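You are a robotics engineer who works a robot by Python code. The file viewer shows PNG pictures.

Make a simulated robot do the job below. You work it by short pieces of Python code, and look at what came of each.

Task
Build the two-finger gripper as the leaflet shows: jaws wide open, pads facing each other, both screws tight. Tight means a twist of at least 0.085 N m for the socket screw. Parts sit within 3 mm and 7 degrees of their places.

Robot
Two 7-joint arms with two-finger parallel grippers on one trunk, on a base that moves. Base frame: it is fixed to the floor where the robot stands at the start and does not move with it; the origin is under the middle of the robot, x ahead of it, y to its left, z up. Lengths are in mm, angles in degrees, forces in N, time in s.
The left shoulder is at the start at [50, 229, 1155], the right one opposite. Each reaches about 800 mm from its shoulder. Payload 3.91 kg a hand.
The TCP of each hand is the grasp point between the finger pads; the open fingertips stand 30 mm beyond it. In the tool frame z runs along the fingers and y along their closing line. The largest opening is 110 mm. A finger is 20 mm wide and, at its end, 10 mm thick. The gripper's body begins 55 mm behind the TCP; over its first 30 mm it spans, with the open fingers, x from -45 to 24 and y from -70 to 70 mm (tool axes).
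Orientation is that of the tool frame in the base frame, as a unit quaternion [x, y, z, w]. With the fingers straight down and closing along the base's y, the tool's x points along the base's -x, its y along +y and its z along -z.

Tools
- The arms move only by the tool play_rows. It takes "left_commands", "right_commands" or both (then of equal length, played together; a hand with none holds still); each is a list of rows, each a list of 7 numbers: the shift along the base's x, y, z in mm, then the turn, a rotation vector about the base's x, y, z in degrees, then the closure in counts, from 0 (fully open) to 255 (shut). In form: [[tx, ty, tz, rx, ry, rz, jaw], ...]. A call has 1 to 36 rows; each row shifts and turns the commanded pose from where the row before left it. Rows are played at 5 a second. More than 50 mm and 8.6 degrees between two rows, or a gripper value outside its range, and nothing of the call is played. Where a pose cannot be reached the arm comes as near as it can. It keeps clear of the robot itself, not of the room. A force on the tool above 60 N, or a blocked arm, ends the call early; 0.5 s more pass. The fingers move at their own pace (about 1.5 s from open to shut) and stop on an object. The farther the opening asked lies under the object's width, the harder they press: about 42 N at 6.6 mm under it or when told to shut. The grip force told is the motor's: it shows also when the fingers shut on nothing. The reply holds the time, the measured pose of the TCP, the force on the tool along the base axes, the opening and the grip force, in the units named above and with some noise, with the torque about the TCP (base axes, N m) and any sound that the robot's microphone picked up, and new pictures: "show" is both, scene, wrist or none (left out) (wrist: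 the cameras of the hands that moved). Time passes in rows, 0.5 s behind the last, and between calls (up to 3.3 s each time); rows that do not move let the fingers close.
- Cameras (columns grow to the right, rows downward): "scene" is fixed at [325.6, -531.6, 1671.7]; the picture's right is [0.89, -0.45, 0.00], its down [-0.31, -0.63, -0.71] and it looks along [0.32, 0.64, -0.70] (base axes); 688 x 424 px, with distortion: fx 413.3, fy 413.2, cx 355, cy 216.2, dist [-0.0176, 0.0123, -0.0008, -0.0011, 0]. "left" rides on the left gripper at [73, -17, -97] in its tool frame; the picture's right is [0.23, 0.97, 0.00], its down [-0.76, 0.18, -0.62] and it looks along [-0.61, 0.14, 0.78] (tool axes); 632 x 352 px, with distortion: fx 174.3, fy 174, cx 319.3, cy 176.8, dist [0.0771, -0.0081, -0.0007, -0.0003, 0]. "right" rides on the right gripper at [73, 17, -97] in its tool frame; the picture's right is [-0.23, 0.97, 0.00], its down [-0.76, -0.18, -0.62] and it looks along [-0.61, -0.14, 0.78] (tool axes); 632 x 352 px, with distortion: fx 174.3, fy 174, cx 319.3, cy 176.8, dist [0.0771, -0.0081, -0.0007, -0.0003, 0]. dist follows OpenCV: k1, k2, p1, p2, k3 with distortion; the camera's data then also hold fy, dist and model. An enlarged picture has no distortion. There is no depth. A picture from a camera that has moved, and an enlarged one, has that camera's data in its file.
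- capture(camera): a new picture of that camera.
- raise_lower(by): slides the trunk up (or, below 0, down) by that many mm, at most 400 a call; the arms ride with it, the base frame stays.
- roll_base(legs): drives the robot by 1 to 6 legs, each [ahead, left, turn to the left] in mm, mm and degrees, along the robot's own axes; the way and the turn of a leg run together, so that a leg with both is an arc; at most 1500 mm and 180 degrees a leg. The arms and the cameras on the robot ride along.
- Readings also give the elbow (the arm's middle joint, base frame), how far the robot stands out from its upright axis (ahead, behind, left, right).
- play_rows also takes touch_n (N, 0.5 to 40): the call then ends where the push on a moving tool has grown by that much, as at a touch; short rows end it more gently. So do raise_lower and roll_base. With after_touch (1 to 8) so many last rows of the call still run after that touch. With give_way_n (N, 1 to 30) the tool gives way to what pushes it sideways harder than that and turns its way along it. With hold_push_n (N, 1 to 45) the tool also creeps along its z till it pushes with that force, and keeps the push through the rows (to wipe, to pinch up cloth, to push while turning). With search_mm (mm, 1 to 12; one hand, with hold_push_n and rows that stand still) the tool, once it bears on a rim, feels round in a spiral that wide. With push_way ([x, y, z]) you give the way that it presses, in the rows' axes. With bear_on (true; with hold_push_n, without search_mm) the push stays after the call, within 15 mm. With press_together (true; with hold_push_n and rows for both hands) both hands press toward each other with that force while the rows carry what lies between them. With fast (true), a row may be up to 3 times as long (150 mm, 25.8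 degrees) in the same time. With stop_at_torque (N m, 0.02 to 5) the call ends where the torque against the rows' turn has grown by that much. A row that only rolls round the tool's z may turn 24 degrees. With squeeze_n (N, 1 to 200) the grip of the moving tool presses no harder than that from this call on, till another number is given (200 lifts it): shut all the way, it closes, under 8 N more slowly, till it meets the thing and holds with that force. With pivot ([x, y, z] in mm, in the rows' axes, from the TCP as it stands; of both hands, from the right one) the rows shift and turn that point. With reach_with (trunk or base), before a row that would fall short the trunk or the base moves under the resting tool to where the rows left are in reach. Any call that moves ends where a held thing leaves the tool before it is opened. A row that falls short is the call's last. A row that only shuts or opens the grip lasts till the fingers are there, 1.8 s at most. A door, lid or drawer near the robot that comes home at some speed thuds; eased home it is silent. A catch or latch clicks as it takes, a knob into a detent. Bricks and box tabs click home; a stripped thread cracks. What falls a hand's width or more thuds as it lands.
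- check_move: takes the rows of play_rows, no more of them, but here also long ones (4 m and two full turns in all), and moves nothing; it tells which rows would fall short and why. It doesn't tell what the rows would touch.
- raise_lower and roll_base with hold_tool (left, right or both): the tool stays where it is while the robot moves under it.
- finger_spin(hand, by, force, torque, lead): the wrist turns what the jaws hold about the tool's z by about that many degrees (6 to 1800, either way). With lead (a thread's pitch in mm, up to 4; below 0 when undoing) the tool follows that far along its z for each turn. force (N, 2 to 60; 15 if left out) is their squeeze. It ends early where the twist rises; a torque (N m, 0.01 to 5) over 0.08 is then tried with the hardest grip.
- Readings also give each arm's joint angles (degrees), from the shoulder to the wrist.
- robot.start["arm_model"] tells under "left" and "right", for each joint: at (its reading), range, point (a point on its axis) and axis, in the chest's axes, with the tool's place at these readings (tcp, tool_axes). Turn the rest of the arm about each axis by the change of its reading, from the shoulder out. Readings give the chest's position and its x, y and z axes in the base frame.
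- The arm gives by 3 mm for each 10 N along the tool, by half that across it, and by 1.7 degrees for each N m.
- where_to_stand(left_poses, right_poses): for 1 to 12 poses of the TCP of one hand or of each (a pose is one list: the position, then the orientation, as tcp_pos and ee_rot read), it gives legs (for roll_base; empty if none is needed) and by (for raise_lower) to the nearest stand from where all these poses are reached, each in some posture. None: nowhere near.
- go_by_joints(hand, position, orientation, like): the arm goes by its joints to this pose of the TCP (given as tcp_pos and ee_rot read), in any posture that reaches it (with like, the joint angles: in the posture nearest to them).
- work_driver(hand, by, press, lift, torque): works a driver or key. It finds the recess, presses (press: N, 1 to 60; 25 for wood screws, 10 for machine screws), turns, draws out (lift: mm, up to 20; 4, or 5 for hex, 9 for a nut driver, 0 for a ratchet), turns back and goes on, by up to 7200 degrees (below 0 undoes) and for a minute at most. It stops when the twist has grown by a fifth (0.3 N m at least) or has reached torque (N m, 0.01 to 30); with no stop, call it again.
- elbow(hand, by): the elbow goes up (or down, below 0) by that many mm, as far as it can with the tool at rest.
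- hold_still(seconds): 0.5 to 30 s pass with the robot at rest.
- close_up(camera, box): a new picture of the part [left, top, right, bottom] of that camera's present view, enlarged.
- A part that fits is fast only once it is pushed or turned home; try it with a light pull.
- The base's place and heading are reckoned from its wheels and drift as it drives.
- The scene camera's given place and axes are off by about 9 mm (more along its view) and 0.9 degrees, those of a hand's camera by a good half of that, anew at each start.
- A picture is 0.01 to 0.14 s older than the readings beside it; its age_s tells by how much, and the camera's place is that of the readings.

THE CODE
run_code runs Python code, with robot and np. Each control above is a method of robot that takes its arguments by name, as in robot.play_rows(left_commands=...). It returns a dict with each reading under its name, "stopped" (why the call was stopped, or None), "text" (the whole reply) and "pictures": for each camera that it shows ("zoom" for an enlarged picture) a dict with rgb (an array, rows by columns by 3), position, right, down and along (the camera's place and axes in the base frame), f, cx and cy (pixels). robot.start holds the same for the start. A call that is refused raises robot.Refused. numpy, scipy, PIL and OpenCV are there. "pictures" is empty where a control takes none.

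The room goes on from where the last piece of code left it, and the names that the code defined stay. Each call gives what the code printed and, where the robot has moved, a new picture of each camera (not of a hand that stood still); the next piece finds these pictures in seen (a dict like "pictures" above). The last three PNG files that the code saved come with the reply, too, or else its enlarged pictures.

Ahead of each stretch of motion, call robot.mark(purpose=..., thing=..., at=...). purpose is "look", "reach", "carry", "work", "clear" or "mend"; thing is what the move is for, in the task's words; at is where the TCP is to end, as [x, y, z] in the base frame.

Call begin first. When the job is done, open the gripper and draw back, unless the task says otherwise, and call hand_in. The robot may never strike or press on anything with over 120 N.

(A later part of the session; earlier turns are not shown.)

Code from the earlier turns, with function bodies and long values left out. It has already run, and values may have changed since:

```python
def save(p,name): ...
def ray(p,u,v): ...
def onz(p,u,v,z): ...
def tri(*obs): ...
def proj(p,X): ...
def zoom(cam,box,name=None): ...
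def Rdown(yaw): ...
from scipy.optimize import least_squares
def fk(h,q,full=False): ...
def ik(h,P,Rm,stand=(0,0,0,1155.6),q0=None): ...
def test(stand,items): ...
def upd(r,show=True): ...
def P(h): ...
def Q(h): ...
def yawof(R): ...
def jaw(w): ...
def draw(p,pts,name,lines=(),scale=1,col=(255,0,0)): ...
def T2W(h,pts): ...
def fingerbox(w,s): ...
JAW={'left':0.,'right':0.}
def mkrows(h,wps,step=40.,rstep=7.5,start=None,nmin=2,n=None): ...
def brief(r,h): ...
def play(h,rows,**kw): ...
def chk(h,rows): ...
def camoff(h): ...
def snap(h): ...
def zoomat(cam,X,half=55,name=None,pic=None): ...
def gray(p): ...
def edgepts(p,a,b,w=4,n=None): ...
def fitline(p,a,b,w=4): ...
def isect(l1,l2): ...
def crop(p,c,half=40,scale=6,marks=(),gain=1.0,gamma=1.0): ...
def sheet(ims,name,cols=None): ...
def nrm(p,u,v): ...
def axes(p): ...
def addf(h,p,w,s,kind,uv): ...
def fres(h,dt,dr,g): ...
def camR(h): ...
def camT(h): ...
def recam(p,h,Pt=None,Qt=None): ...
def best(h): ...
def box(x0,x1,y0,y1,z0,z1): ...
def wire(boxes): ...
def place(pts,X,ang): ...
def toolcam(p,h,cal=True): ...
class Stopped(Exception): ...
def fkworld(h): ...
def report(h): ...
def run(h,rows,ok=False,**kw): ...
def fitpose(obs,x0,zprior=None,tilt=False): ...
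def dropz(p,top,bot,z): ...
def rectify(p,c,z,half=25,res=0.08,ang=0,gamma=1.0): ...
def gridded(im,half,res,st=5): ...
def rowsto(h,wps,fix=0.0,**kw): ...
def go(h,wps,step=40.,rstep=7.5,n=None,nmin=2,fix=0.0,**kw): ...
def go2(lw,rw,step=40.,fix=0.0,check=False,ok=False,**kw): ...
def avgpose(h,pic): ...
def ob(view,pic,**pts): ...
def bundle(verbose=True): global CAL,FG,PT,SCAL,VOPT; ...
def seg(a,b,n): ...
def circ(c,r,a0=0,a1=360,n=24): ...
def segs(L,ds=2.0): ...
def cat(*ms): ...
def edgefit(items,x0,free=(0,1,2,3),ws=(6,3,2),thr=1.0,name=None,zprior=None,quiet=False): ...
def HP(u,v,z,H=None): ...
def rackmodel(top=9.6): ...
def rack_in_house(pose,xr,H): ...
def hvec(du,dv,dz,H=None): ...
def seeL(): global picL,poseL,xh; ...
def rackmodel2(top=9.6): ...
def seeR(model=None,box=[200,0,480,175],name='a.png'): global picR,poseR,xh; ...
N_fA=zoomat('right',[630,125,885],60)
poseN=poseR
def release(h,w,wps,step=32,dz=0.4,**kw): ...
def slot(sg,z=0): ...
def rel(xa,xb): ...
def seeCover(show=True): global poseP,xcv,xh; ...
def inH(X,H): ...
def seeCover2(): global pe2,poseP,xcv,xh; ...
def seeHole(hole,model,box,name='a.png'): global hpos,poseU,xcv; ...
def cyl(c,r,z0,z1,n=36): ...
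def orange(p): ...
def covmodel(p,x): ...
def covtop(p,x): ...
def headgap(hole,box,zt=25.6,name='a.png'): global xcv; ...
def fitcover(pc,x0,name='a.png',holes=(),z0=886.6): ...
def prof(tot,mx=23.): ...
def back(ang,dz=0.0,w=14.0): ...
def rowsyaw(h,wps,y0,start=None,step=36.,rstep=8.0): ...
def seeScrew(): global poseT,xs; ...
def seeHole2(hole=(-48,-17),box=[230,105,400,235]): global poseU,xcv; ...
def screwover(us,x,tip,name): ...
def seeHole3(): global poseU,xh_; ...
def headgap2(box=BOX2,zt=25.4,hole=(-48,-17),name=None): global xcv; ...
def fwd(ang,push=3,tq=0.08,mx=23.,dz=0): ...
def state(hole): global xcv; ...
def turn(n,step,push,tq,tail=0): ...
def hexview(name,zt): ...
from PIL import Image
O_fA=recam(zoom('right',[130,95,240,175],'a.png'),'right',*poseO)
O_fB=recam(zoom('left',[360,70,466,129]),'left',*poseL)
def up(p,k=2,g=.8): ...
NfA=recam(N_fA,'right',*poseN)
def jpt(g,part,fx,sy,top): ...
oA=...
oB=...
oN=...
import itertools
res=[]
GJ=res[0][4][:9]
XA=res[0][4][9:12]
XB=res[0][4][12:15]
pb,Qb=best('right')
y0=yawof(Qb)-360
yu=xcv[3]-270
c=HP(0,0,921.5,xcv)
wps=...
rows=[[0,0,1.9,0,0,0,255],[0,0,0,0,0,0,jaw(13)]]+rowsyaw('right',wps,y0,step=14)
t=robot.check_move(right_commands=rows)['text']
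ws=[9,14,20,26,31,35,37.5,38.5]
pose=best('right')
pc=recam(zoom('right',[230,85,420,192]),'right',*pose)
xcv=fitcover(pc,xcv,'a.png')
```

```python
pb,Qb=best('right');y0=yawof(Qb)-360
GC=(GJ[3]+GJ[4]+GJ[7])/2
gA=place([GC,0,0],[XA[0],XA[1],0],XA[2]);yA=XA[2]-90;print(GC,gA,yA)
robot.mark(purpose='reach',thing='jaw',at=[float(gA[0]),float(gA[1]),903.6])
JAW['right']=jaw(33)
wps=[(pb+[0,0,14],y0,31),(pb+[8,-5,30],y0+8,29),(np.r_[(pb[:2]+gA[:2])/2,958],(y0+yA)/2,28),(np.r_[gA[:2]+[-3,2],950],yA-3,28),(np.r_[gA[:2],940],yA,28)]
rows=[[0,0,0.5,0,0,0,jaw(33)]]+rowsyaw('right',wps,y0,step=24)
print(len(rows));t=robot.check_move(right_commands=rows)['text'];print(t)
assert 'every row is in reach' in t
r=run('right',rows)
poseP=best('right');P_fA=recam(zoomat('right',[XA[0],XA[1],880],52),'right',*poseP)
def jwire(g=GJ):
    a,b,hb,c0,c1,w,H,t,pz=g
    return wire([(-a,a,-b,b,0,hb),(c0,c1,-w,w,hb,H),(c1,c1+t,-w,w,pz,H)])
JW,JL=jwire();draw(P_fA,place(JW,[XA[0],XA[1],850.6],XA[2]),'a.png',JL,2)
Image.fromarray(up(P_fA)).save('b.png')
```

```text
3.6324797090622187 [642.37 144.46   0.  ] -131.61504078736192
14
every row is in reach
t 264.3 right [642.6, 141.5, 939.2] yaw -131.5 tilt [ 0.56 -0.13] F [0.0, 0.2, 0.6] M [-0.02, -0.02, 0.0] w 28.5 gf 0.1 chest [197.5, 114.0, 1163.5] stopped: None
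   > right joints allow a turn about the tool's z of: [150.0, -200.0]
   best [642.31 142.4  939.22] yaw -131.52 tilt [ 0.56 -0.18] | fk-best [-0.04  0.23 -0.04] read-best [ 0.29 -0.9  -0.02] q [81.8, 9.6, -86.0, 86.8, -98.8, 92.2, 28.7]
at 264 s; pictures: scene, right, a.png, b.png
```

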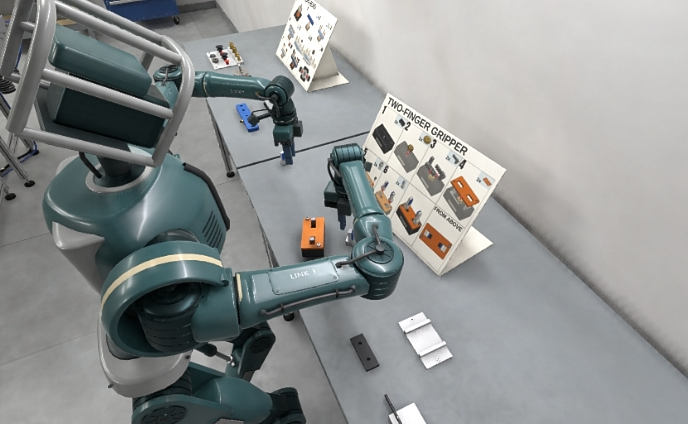

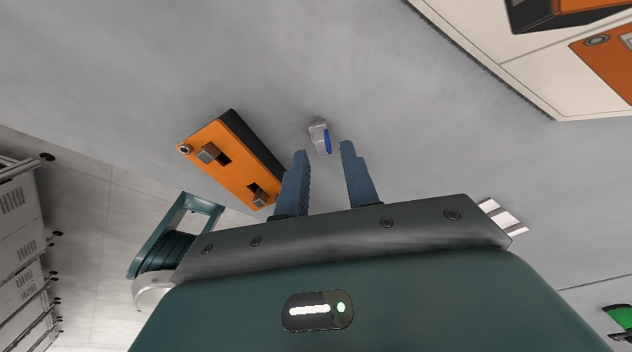

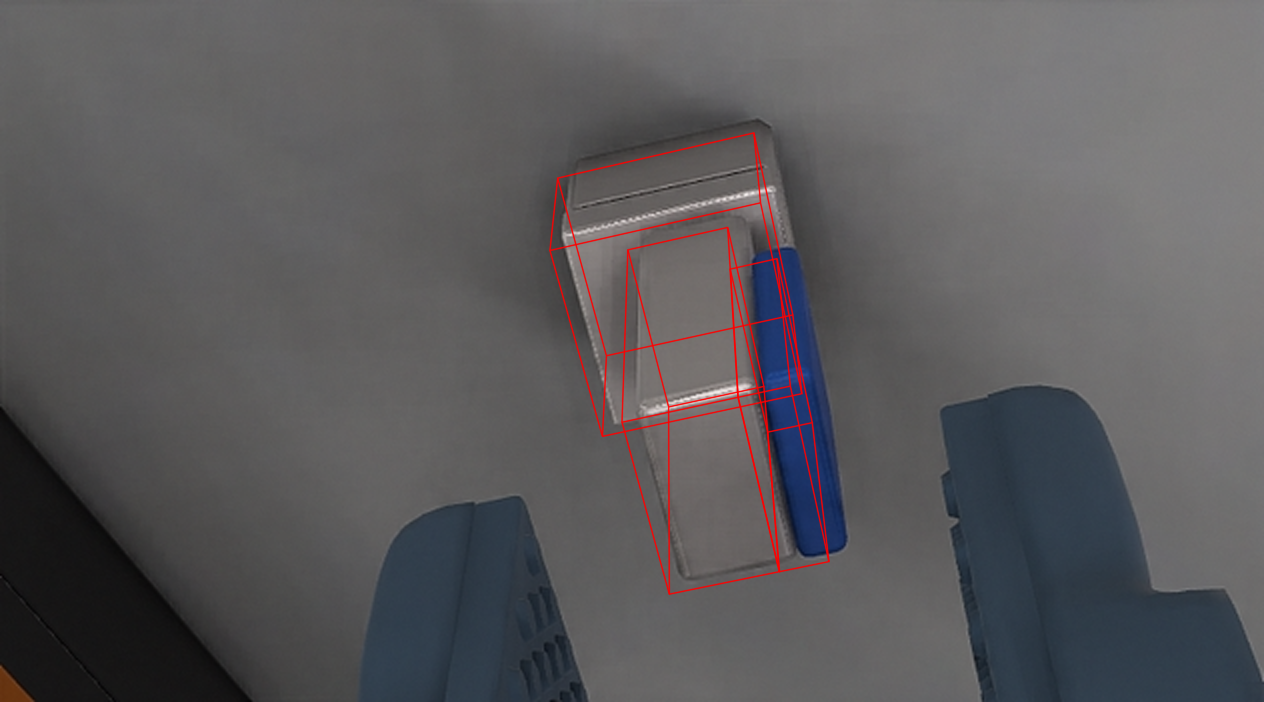

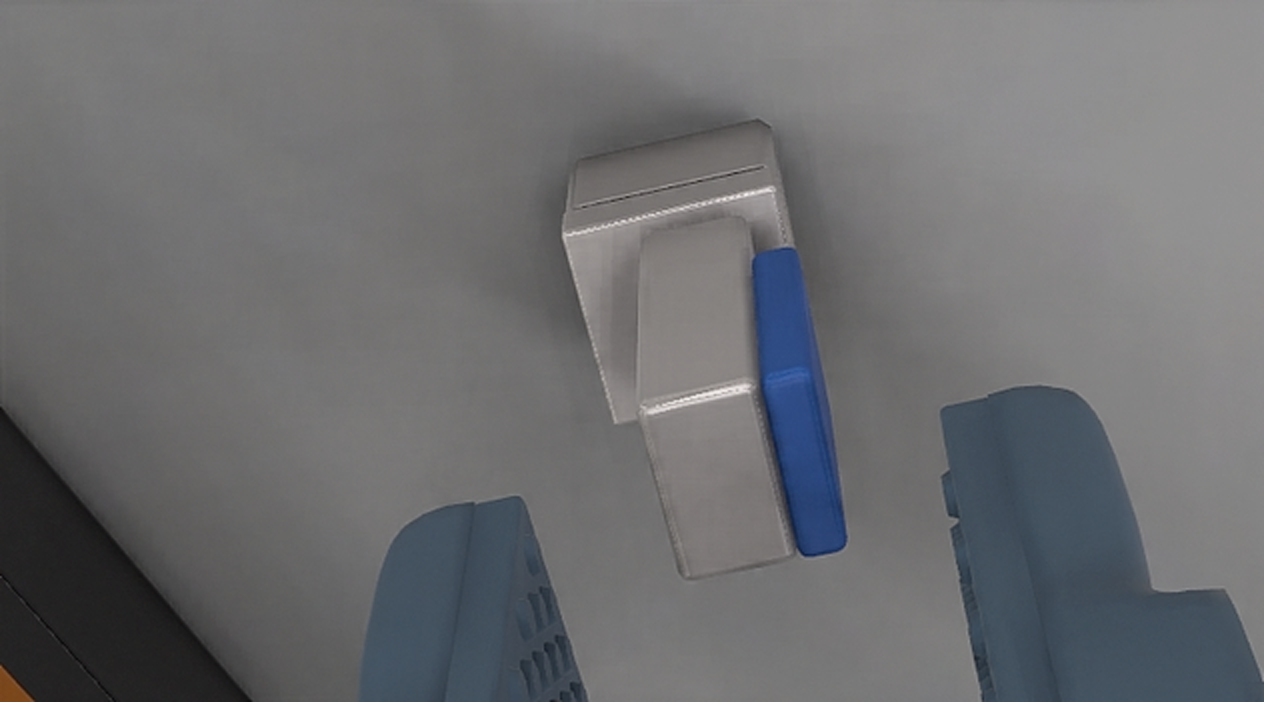

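```python
oP=[('base',-1,1,1,561,233),('base',1,1,1,778,187),('base',-1,-1,1,614,425),('base',-1,1,0,570,161),('base',1,1,0,770,118),('blade',-1,1,1,636,405),('blade',1,1,1,758,380),('blade',-1,-1,1,680,581),('blade',1,-1,1,797,558),('pad',1,1,1,811,369),('pad',1,-1,1,848,549),('pad',1,1,0,795,246),('blade',-1,1,0,640,233),('blade',1,1,0,749,212)]
def f(x):
    g=x[:9];o=[]
    for p,ob,s,X in ((O_fA,oA,-1,x[9:12]),(O_fB,oB,-1,x[12:15]),(NfA,oN,-1,x[9:12]),(P_fA,oP,1,x[15:18])):
        M=np.array([jpt(g,q[0],q[1],q[2]*s,q[3]) for q in ob]);uv=(np.array([q[4:] for q in ob])+.5)/2-.5
        o+=list((proj(p,place(M,[X[0],X[1],850.6],X[2]))-uv).ravel())
    return np.r_[o,(x[15:17]-x[9:11])/1.0]
s=least_squares(f,np.r_[GJ,XA,XB,XA],loss='soft_l1',f_scale=1.5);print(s.x,np.sqrt(np.mean(s.fun**2)))
GJ=s.x[:9];XA2=s.x[15:18];XB=s.x[12:15];GC=(GJ[3]+GJ[4]+GJ[7])/2
gA=place([GC,0,0],[XA2[0],XA2[1],0],XA2[2]);print(gA,XA2[2]-90,GC)
```

```text
[  9.28   9.1   16.93  -2.78   6.15   7.6   49.24   3.87  25.89 639.69 146.86 -41.71 600.31 558.46 -75.39 641.43 146.58 -42.38] 1.1802869179434463
[644.11 144.14   0.  ] -132.37895291256822 3.618507885013237
at 264 s; pictures: none, as the robot has not moved
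```

```python
robot.mark(purpose='reach',thing='jaw',at=[644.,144.1,903.6])
r=go('right',[(np.r_[643.7,143.9,922],-132.1,26),(np.r_[643.7,143.9,903.8],-132.2,21)],step=16)
pose=best('right');print(pose[1].inv().apply(np.r_[gA[:2],900]-pose[0]))
r=run('right',[[0,0,0,0,0,0,255]])
poseQ=best('right');Q_fA=recam(zoomat('right',T2W('right',[0,0,30]),52),'right',*poseQ)
Image.fromarray(up(Q_fA)).save('b.png')
```

```text
t 266.2 right [644.0, 144.7, 902.8] yaw -132.4 tilt [0.63 0.28] F [-0.4, 0.9, 0.0] M [0.01, 0.0, -0.02] w 21.0 gf 0.0 chest [197.5, 113.9, 1163.5] stopped: None
   > right joints allow a turn about the tool's z of: [160.0, -200.0]
   best [643.47 144.15 902.41] yaw -132.37 tilt [0.63 0.18] | fk-best [ 0.08 -0.01 -0.19] read-best [0.53 0.55 0.39] q [78.5, 9.3, -88.4, 85.3, -101.9, 88.5, 28.8]
[0.4  0.46 2.42]
t 266.8 right [643.2, 143.6, 902.1] yaw -132.4 tilt [ 0.51 -0.02] F [0.1, 0.0, 0.4] M [0.05, 0.02, 0.0] w 12.6 gf 42.3 chest [197.5, 114.1, 1163.5] stopped: None
   > right joints allow a turn about the tool's z of: [160.0, -200.0]
   best [643.3  144.03 902.77] yaw -132.31 tilt [ 0.52 -0.03] | fk-best [-0.03  0.18  0.12] read-best [-0.1  -0.43 -0.67] q [78.6, 9.2, -88.4, 85.2, -101.7, 88.7, 28.7]
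at 267 s; pictures: scene, right, b.png
```

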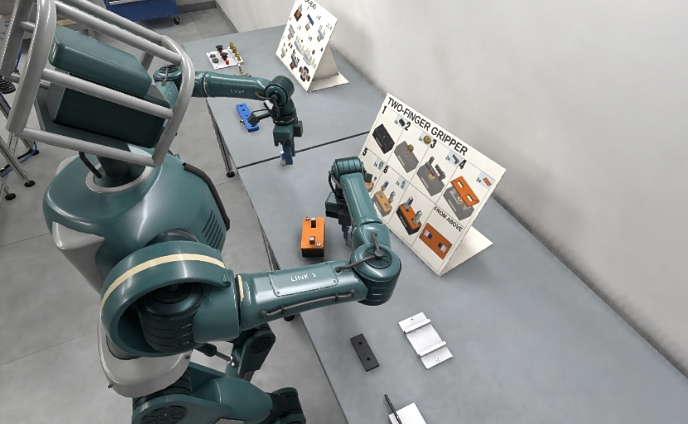

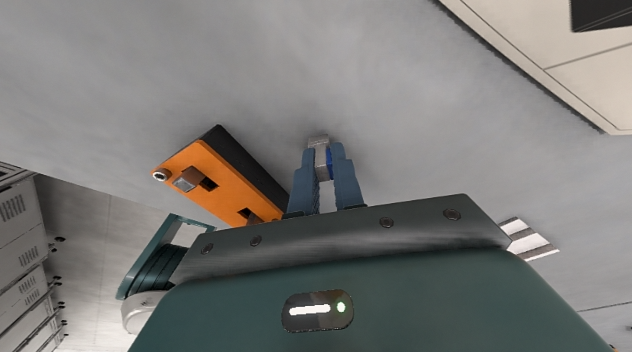

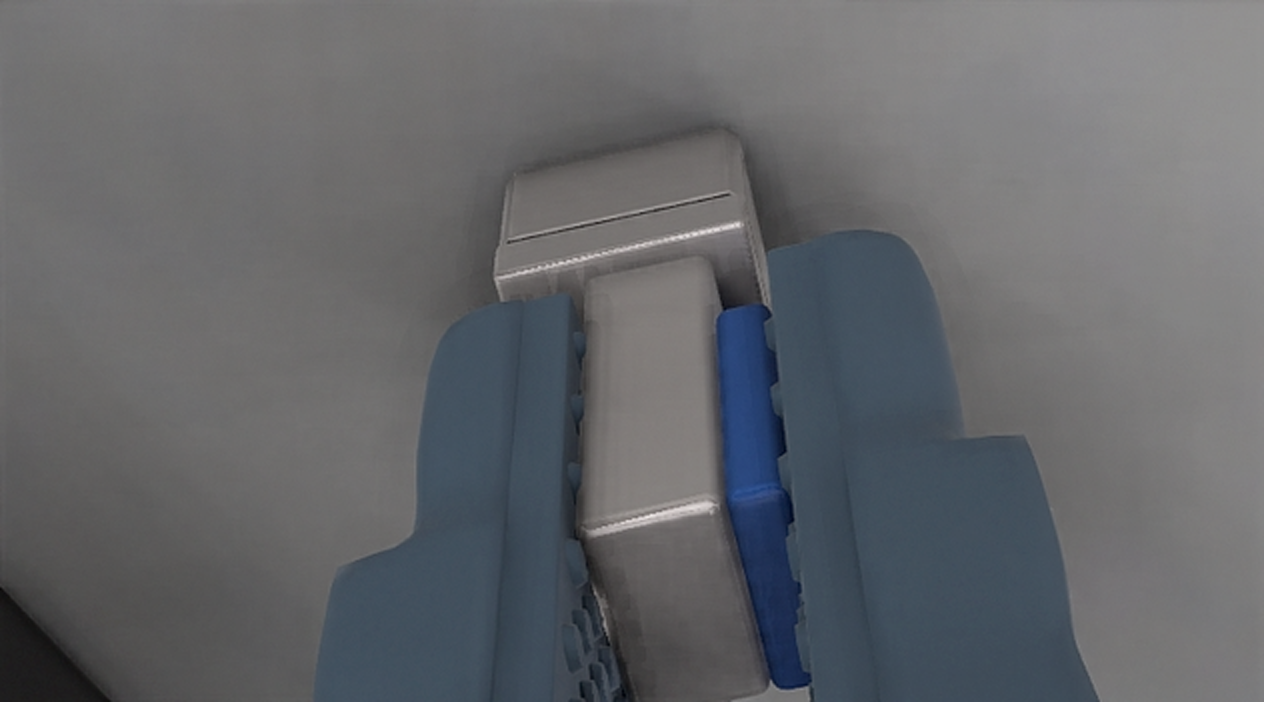

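```python
pb,Qb=best('right');y0=yawof(Qb);yP=xcv[3]-90
tgt=HP(-35.7+GC,0,0,xcv);print(tgt,yP)
robot.mark(purpose='carry',thing='jaw',at=[float(tgt[0]),float(tgt[1]),939.])
JAW['right']=255
wps=[(pb+[0,0,18],y0,0),(pb+[-12,3,52],y0+18,0),(np.r_[(pb[:2]+tgt[:2])/2,974],(y0+yP)/2+10,0),(np.r_[tgt[:2]+[6,-1],970],yP-5,0),(np.r_[tgt[:2],959.5],yP,0)]
rows=rowsyaw('right',wps,y0,step=24)
for q in rows:q[6]=255
print(len(rows));t=robot.check_move(right_commands=rows)['text'];print(t)
assert 'every row is in reach' in t
r=run('right',rows)
poseR=best('right');R_c=recam(zoom('right',[230,70,470,204]),'right',*poseR)
xcv=fitcover(R_c,xcv,'a.png')
R_z=recam(zoomat('right',T2W('right',[0,0,45]),52),'right',*poseR);Image.fromarray(up(R_z)).save('b.png')
```

```text
[545.15 166.65   0.  ] -24.587432138358878
20
every row is in reach
t 271.2 right [546.9, 167.1, 960.9] yaw -24.4 tilt [-0.35  0.55] F [0.3, -0.2, -0.9] M [-0.01, -0.01, -0.02] w 12.6 gf 42.1 chest [197.1, 112.0, 1154.8] stopped: None
   > right joints allow a turn about the tool's z of: [230.0, -110.0]
   best [546.4  167.57 960.8 ] yaw -24.40 tilt [-0.24  0.54] | fk-best [-0.11 -0.01 -0.24] read-best [ 0.5  -0.47  0.1 ] q [85.4, 7.6, -86.4, 103.3, -93.6, 93.4, -59.7]
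edgefit [558.61 195.4  885.98  65.34   0.     0.  ] n 178 med 0.17 sd [0.04 0.03 0.09 0.04]
at 271 s; pictures: scene, right, a.png, b.png
```

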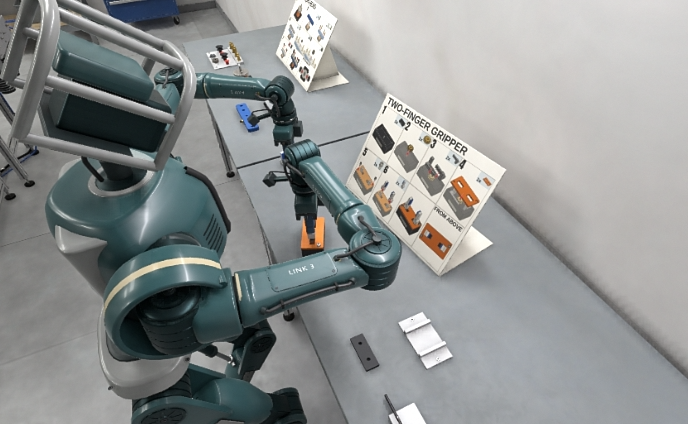

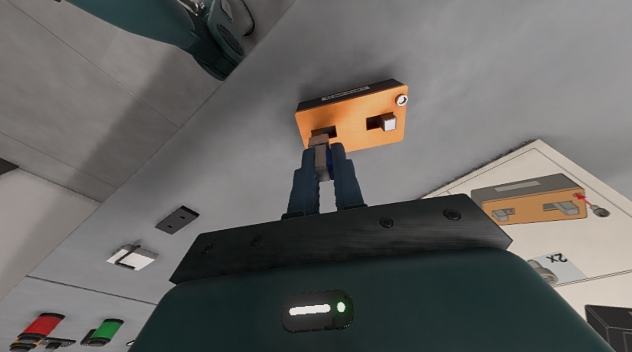

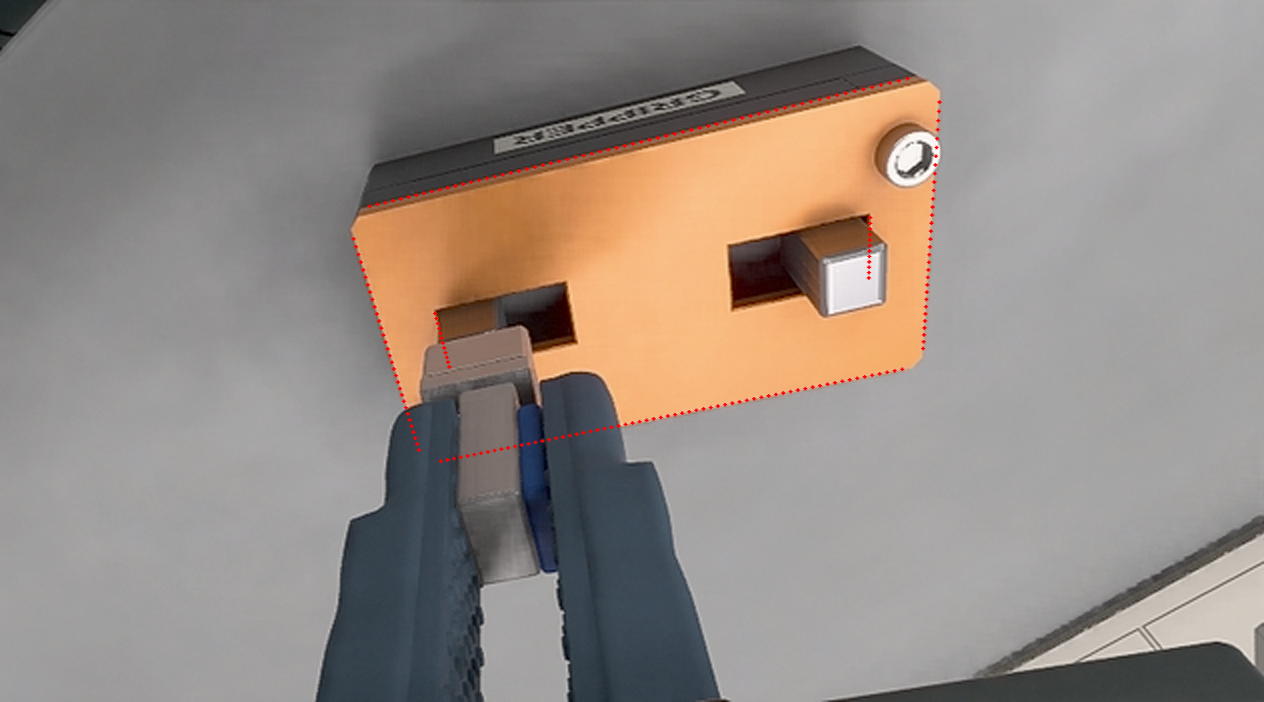

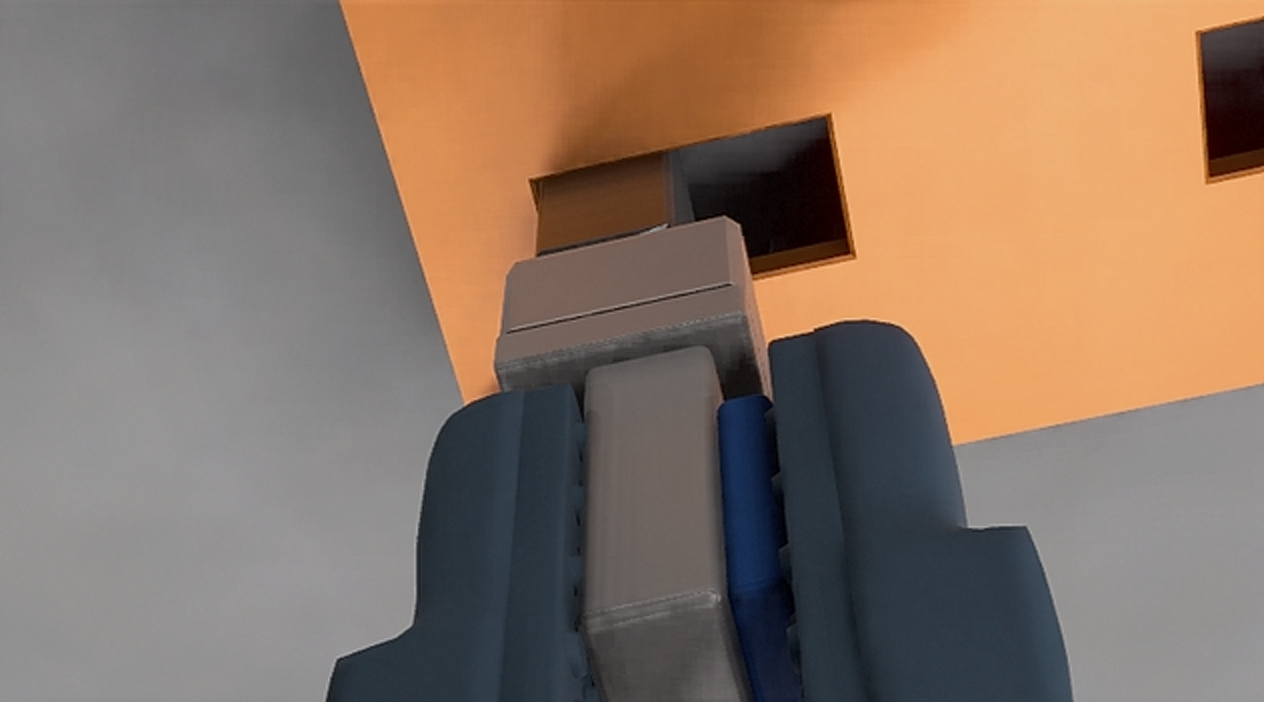

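```python
oQ=[('base',-1,1,1,494,276),('base',1,1,1,746,222),('base',-1,1,0,504,175),('base',1,1,0,736,124),('blade',-1,1,1,577,528),('blade',1,1,1,721,495),('pad',1,1,1,787,486),('blade',1,-1,1,772,691),('blade',-1,1,0,585,281),('blade',1,1,0,710,254),('pad',1,1,0,769,304)]
def jobs(p,ob,s=1): return (p,[jpt(GJ,q[0],q[1],q[2]*s,q[3]) for q in ob],(np.array([q[4:] for q in ob])+.5)/2-.5)
xq=fitpose([jobs(Q_fA,oQ)],[641,146.5,850.6,-42.3],zprior=(850.6,.3))
sockT=poseQ[1].inv().apply(xq[:3]-poseQ[0]);dyaw=xq[3]-yawof(poseQ[1]);print('socket in tool',sockT,dyaw)
sw=poseR[0]+poseR[1].apply(sockT);print('socket in housing',inH(sw,xcv),'angle',yawof(poseR[1])+dyaw-xcv[3])
# post from its edges at cover level
for uv in ((541,179),(666,153),(529,180),(832,113)): print(inH(onz(R_z,(uv[0]+.5)/2-.5,(uv[1]+.5)/2-.5,xcv[2]),xcv))
# other post top corners
for uv in ((820,262),(886,246),(885,304),(821,317)): print(inH(onz(R_c,(uv[0]+.5)/2-.5,(uv[1]+.5)/2-.5,xcv[2]+13),xcv))
PW,PL=wire([(-41.8,-29.8,-6,6,0,13.5),(29.8,41.8,-6,6,0,13.5)])
JW,JL=jwire()
Wj=poseR[0]+poseR[1].apply(poseQ[1].inv().apply(place(JW,xq[:3],xq[3])-poseQ[0]))
draw(R_z,np.vstack([place(PW,xcv[:3],xcv[3]),Wj]),'a.png',PL+[(i+16,j+16) for i,j in JL],2)
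```

```text
fit [641.18 146.68 850.74 -42.53] rms 1.22 sd [0.14 0.11 0.27 0.35]
socket in tool [ 0.23 -3.72 52.  ] 89.78459379187915
socket in housing [-33.75   0.11  22.8 ] angle 0.046378633251251244
[-41.31   6.43   0.  ]
[-30.1    6.29   0.  ]
[-42.36   6.58   0.  ]
[-15.37   6.59   0.  ]
[29.56  4.97 13.  ]
[41.13  5.3  13.  ]
[41.36 -5.87 13.  ]
[29.69 -5.81 13.  ]
at 271 s; pictures: a.png
```

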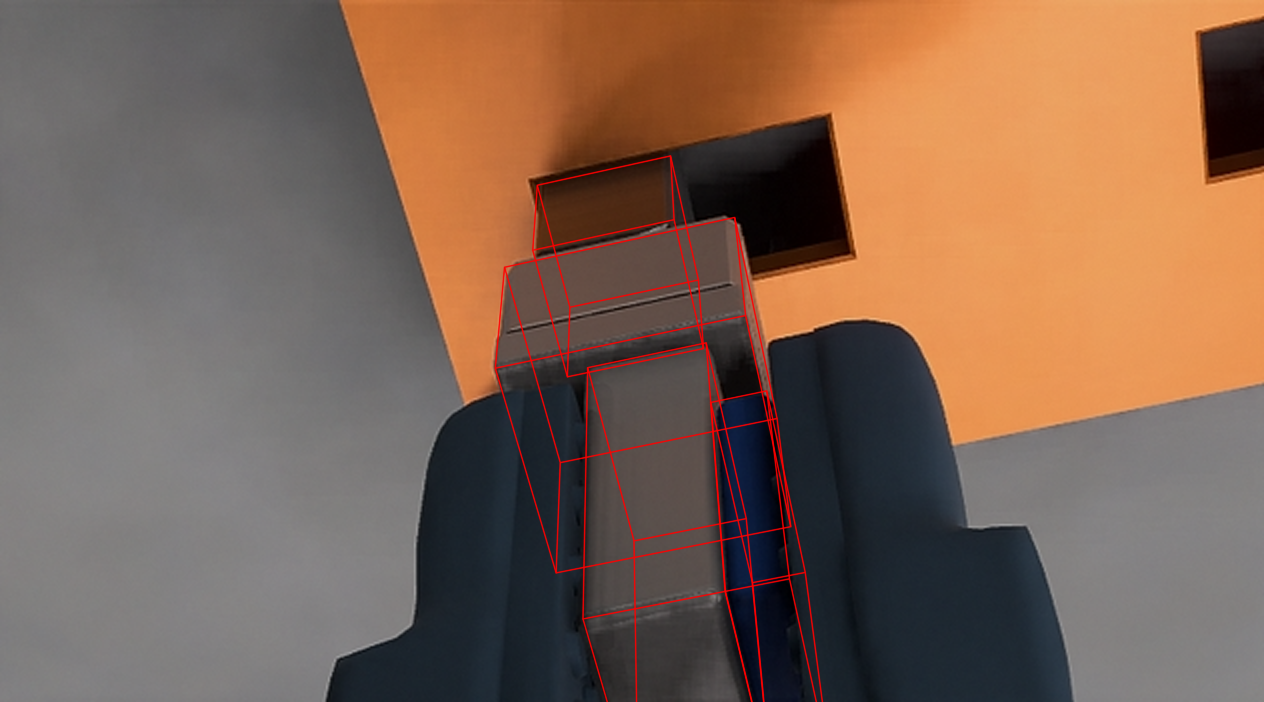

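```python
d=hvec(-1.4,-0.1,-6.5,xcv)
r=run('right',[[d[0]*a,d[1]*a,d[2]*b,0,0,0,255] for a,b in ((.7,.5),(.3,.5))])
def sockrel(h,sockT,dyaw,box=[230,70,470,204]):
    global xcv
    pose=best(h);pc=recam(zoom(h,box),h,*pose);xcv=fitcover(pc,xcv,'a.png')
    sw=pose[0]+pose[1].apply(sockT);s=inH(sw,xcv);print('socket in housing',s,'angle',(yawof(pose[1])+dyaw-xcv[3]+90)%180-90)
    pz=recam(zoomat(h,T2W(h,[0,0,45]),52),h,*pose);Image.fromarray(up(pz)).save('b.png');return s
s=sockrel('right',sockT,dyaw)
```

```text
t 271.9 right [544.9, 167.0, 955.0] yaw -24.5 tilt [-0.33  0.66] F [0.6, 0.7, -0.1] M [0.01, -0.03, -0.01] w 12.6 gf 41.8 chest [197.1, 112.0, 1154.8] stopped: None
   > right joints allow a turn about the tool's z of: [230.0, -110.0]
   best [545.53 166.6  954.6 ] yaw -24.53 tilt [-0.33  0.53] | fk-best [-0.05 -0.07 -0.48] read-best [-0.63  0.4   0.4 ] q [84.8, 7.8, -87.0, 103.5, -94.2, 92.9, -59.6]
edgefit [558.14 195.25 886.08  65.37   0.     0.  ] n 181 med 0.17 sd [0.04 0.03 0.09 0.04]
socket in housing [-34.7    0.22  16.5 ] angle -0.11383022339285276
at 272 s; pictures: scene, right, a.png, b.png
```

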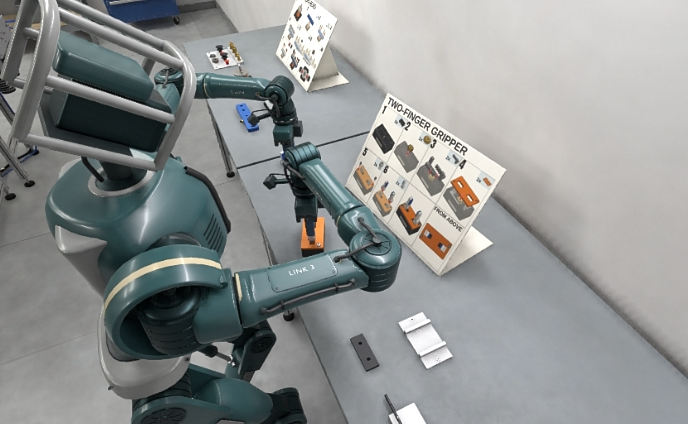

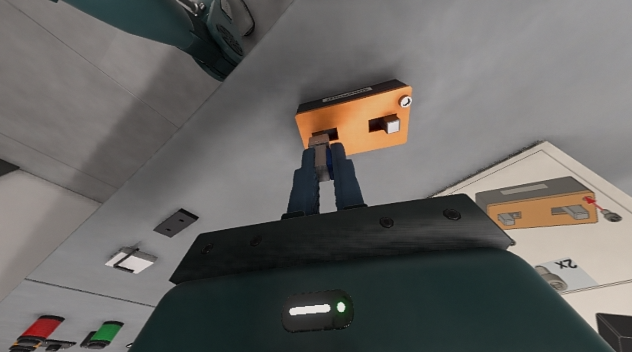

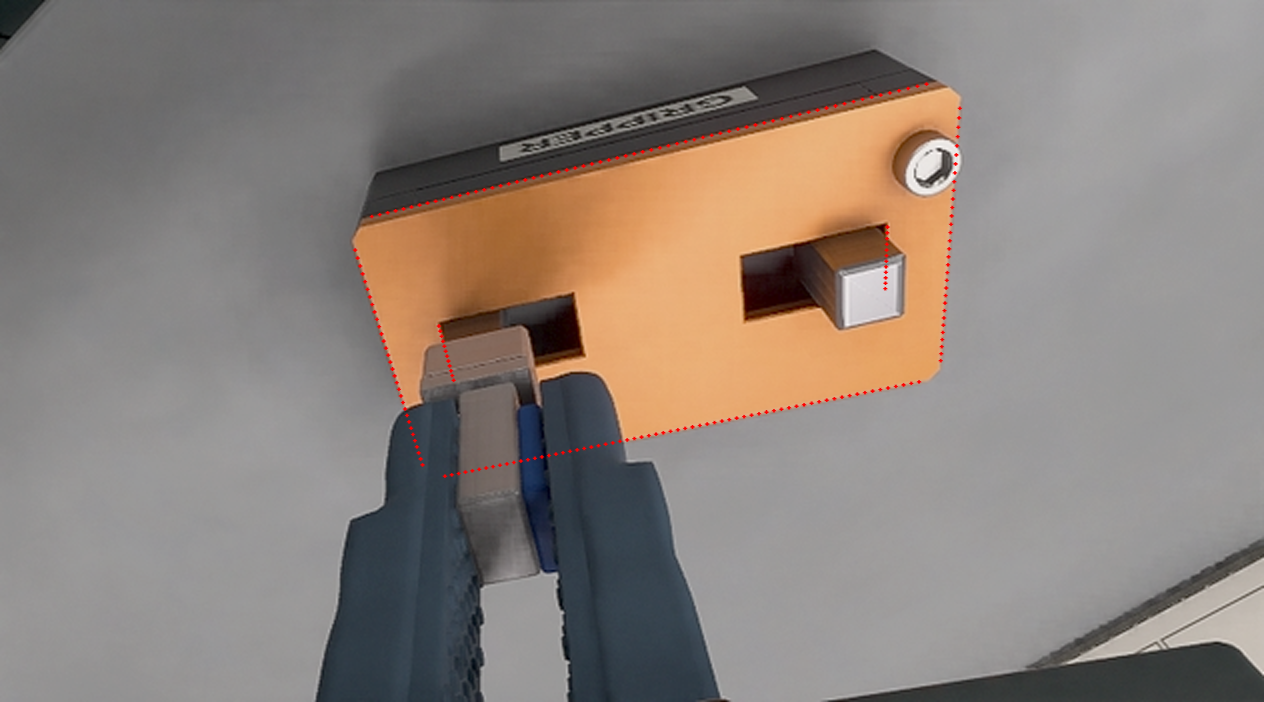

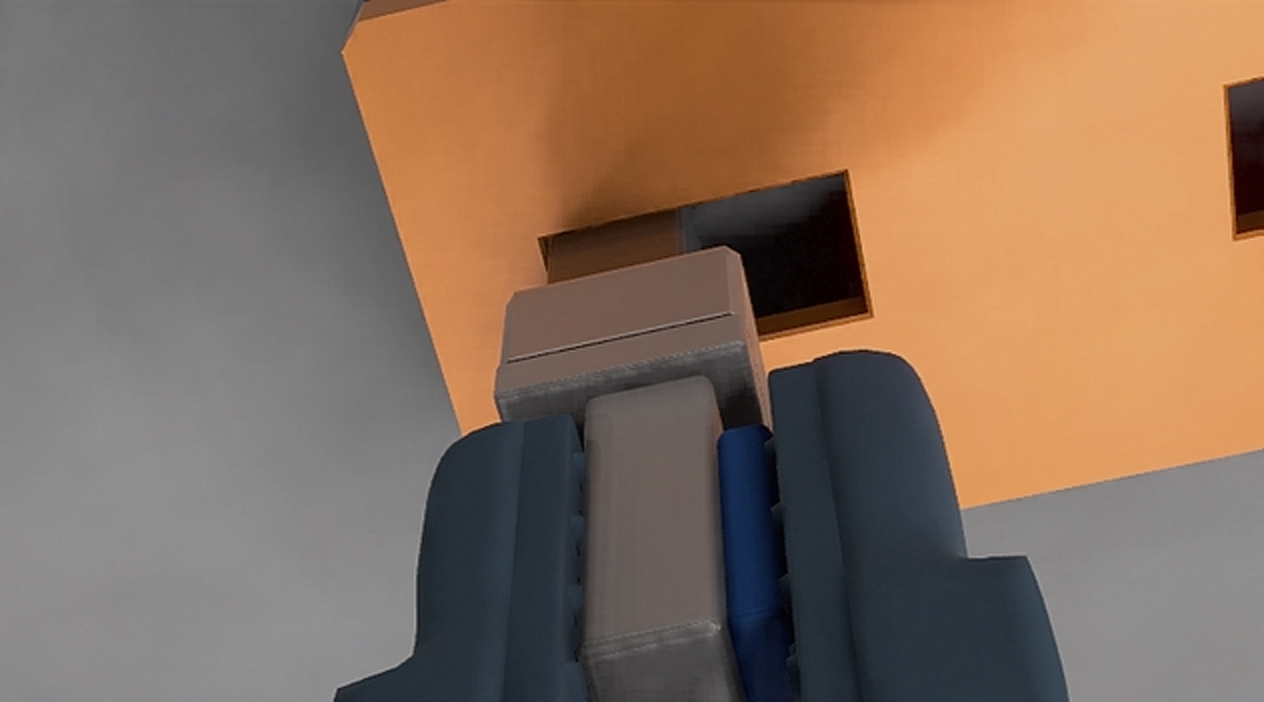

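```python
d=hvec(-1.0,-0.2,0,xcv)
rows=[[d[0]*.7,d[1]*.7,-0.7,0,0,0,255],[d[0]*.3,d[1]*.3,-1.0,0,0,0,255]]+[[0,0,-1.6,0,0,0,255]]*3+[[0,0,-2.2,0,0,0,255]]*6
r=run('right',rows,ok=True,touch_n=6)
s=sockrel('right',sockT,dyaw)
```

```text
t 274.4 right [545.6, 166.2, 942.6] yaw -24.5 tilt [-0.24  0.52] F [-0.4, 0.3, 0.8] M [-0.02, -0.04, -0.01] w 12.6 gf 41.9 chest [197.0, 112.0, 1154.7] stopped: stopped in row 10 (right hand): the force on the tool changed by as much as was asked; the commanded pose now lies on the row's line, as far along as the tool got
   > right joints allow a turn about the tool's z of: [230.0, -110.0]
   > heard: snap
   > stopped in row 10 (right hand): the force on the tool changed by as much as was asked; the commanded pose now lies on the row's line, as far along as the tool got
   best [545.58 166.04 942.06] yaw -24.50 tilt [-0.22  0.53] | fk-best [-0.18 -0.16 -0.45] read-best [0.02 0.16 0.54] q [83.7, 8.0, -88.2, 103.6, -95.7, 91.8, -59.7]
edgefit [558.49 195.61 886.19  65.39   0.     0.  ] n 178 med 0.19 sd [0.04 0.03 0.08 0.04]
socket in housing [-35.63   0.02   3.85] angle -0.10320270949441124
at 274 s; pictures: scene, right, a.png, b.png
```

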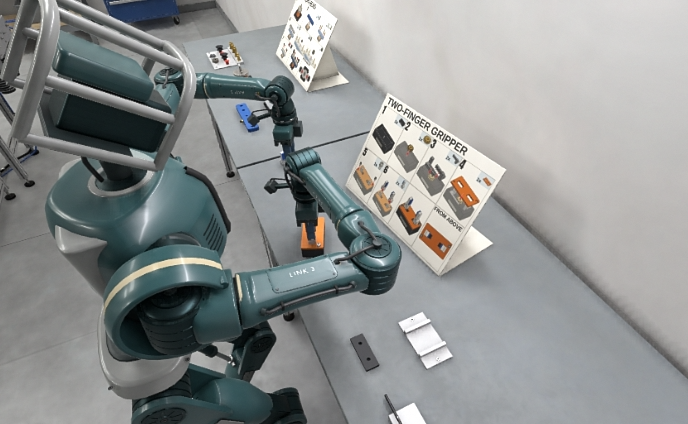

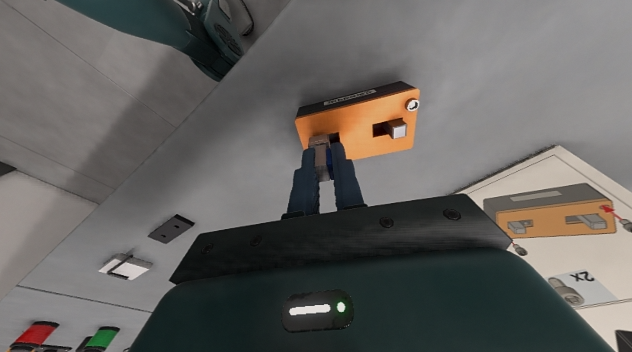

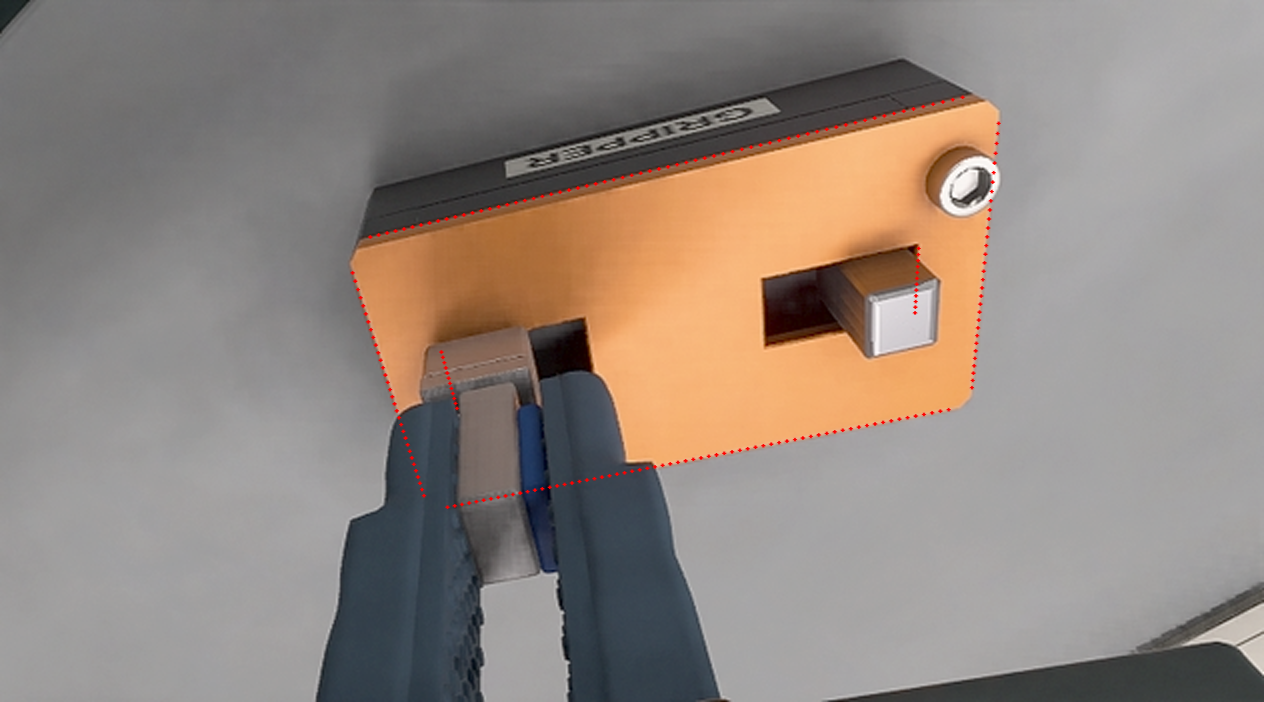

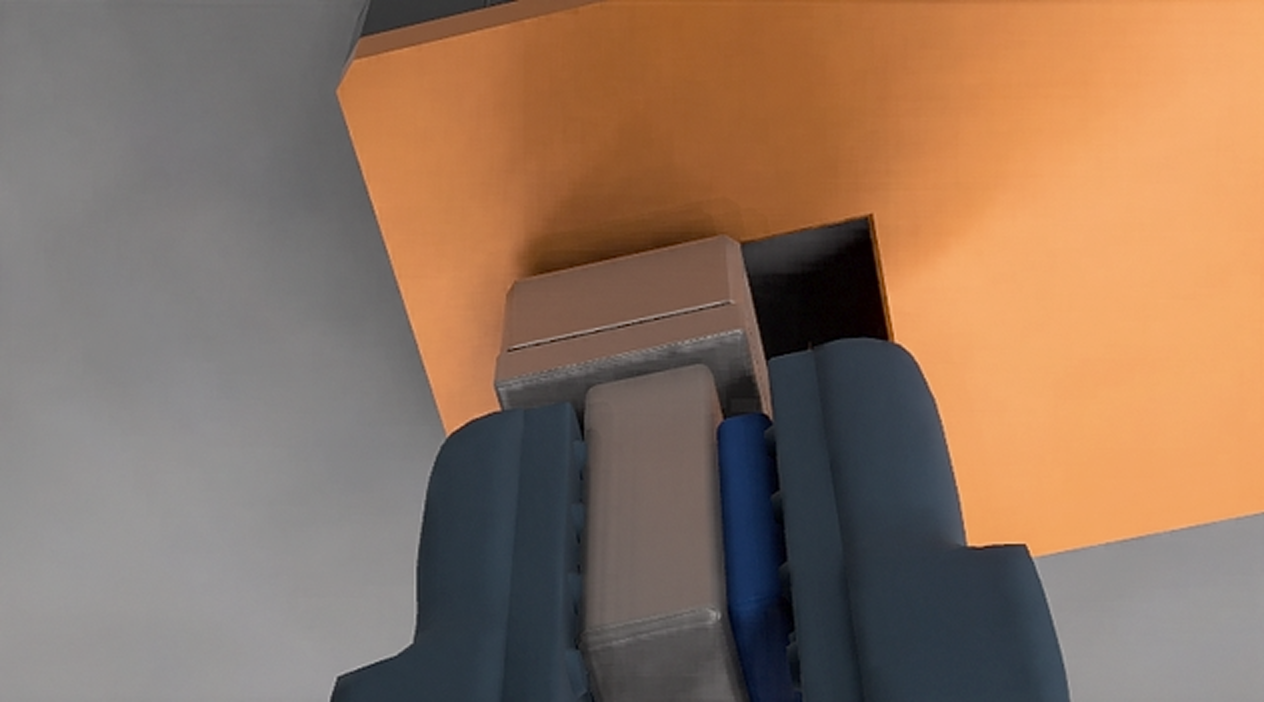

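```python
robot.mark(purpose='work',thing='jaw',at=[545.6,166.,939.5])
r=run('right',[[0,0,-1.2,0,0,0,255]]*8,ok=True,touch_n=15)
s=sockrel('right',sockT,dyaw)
```

```text
t 276.5 right [545.5, 166.4, 942.6] yaw -24.6 tilt [-0.15  0.38] F [0.4, -0.1, 0.7] M [-0.01, 0.02, 0.05] w 12.6 gf 42.3 chest [197.0, 112.0, 1154.7] stopped: stopped in row 8 (right hand): the force on the tool changed by as much as was asked; the commanded pose now lies on the row's line, as far along as the tool got
   > right joints allow a turn about the tool's z of: [230.0, -110.0]
   > stopped in row 8 (right hand): the force on the tool changed by as much as was asked; the commanded pose now lies on the row's line, as far along as the tool got
   best [545.23 166.37 942.13] yaw -24.58 tilt [-0.03  0.36] | fk-best [-0.17  0.02 -0.44] read-best [0.27 0.03 0.47] q [83.8, 7.8, -88.3, 103.6, -95.8, 91.9, -59.4]
edgefit [558.27 195.79 886.32  65.41   0.     0.  ] n 174 med 0.18 sd [0.04 0.03 0.08 0.04]
socket in housing [-35.61   0.01   3.8 ] angle -0.20510324228578725
at 276 s; pictures: scene, a.png, b.png
```

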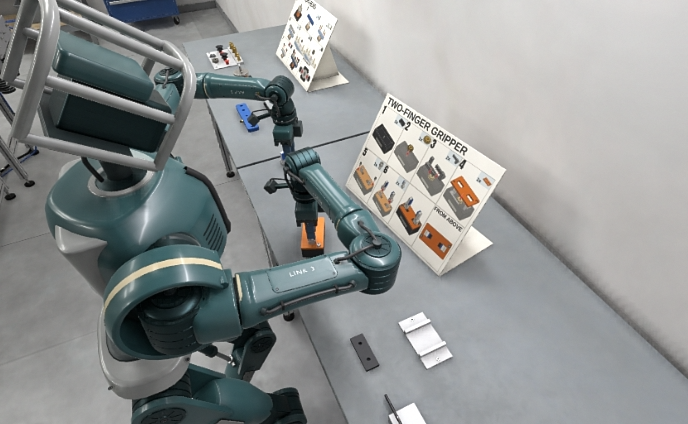

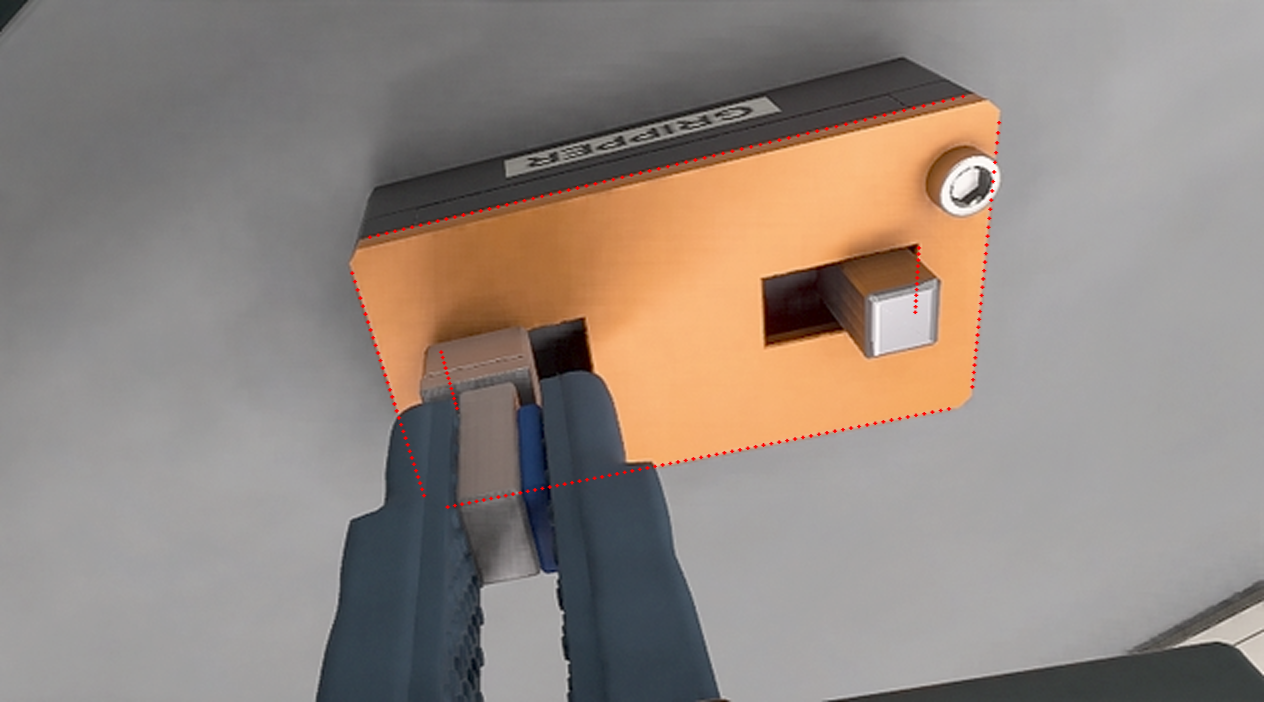

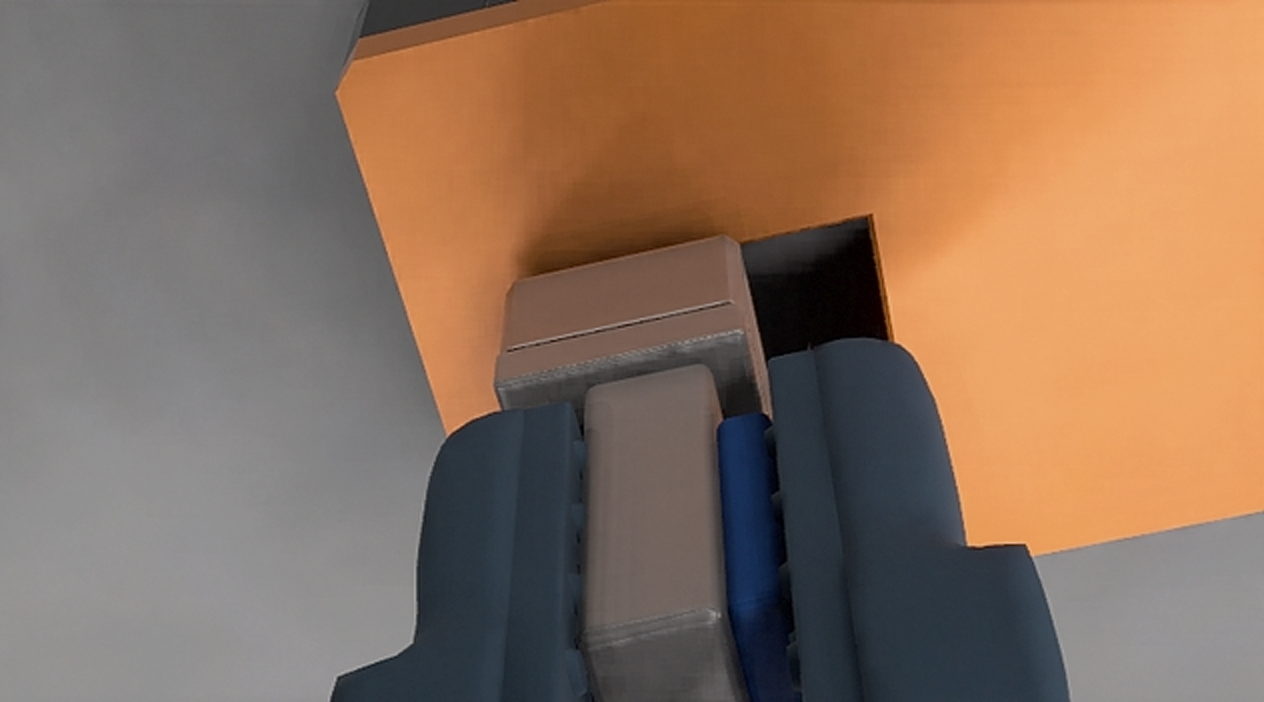

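```python
pose=best('right');pz=recam(zoomat('right',HP(35,0,895,xcv),40),'right',*pose)
PW,PL=wire([(28.7,40.7,-6,6,0,15.8)])
draw(pz,place(PW,xcv[:3],xcv[3]),'a.png',PL,2)
# socket depth: seam line on the jaw's foot
for uv in ((510,242),(730,194)):
    o,d=ray(Q_fA,(uv[0]+.5)/2-.5,(uv[1]+.5)/2-.5);n=place([0,1,0],[0,0,0],xq[3]);t=(xq[:3]@n+GJ[1]-o@n)/(d@n);print('seam z',(o+d*t)[2]-xq[2])
lf=zoom('right',[470,170,632,260],'b.png')
```

```text
seam z 11.824953308915497
seam z 11.612708189697969
at 276 s; pictures: a.png, b.png
```

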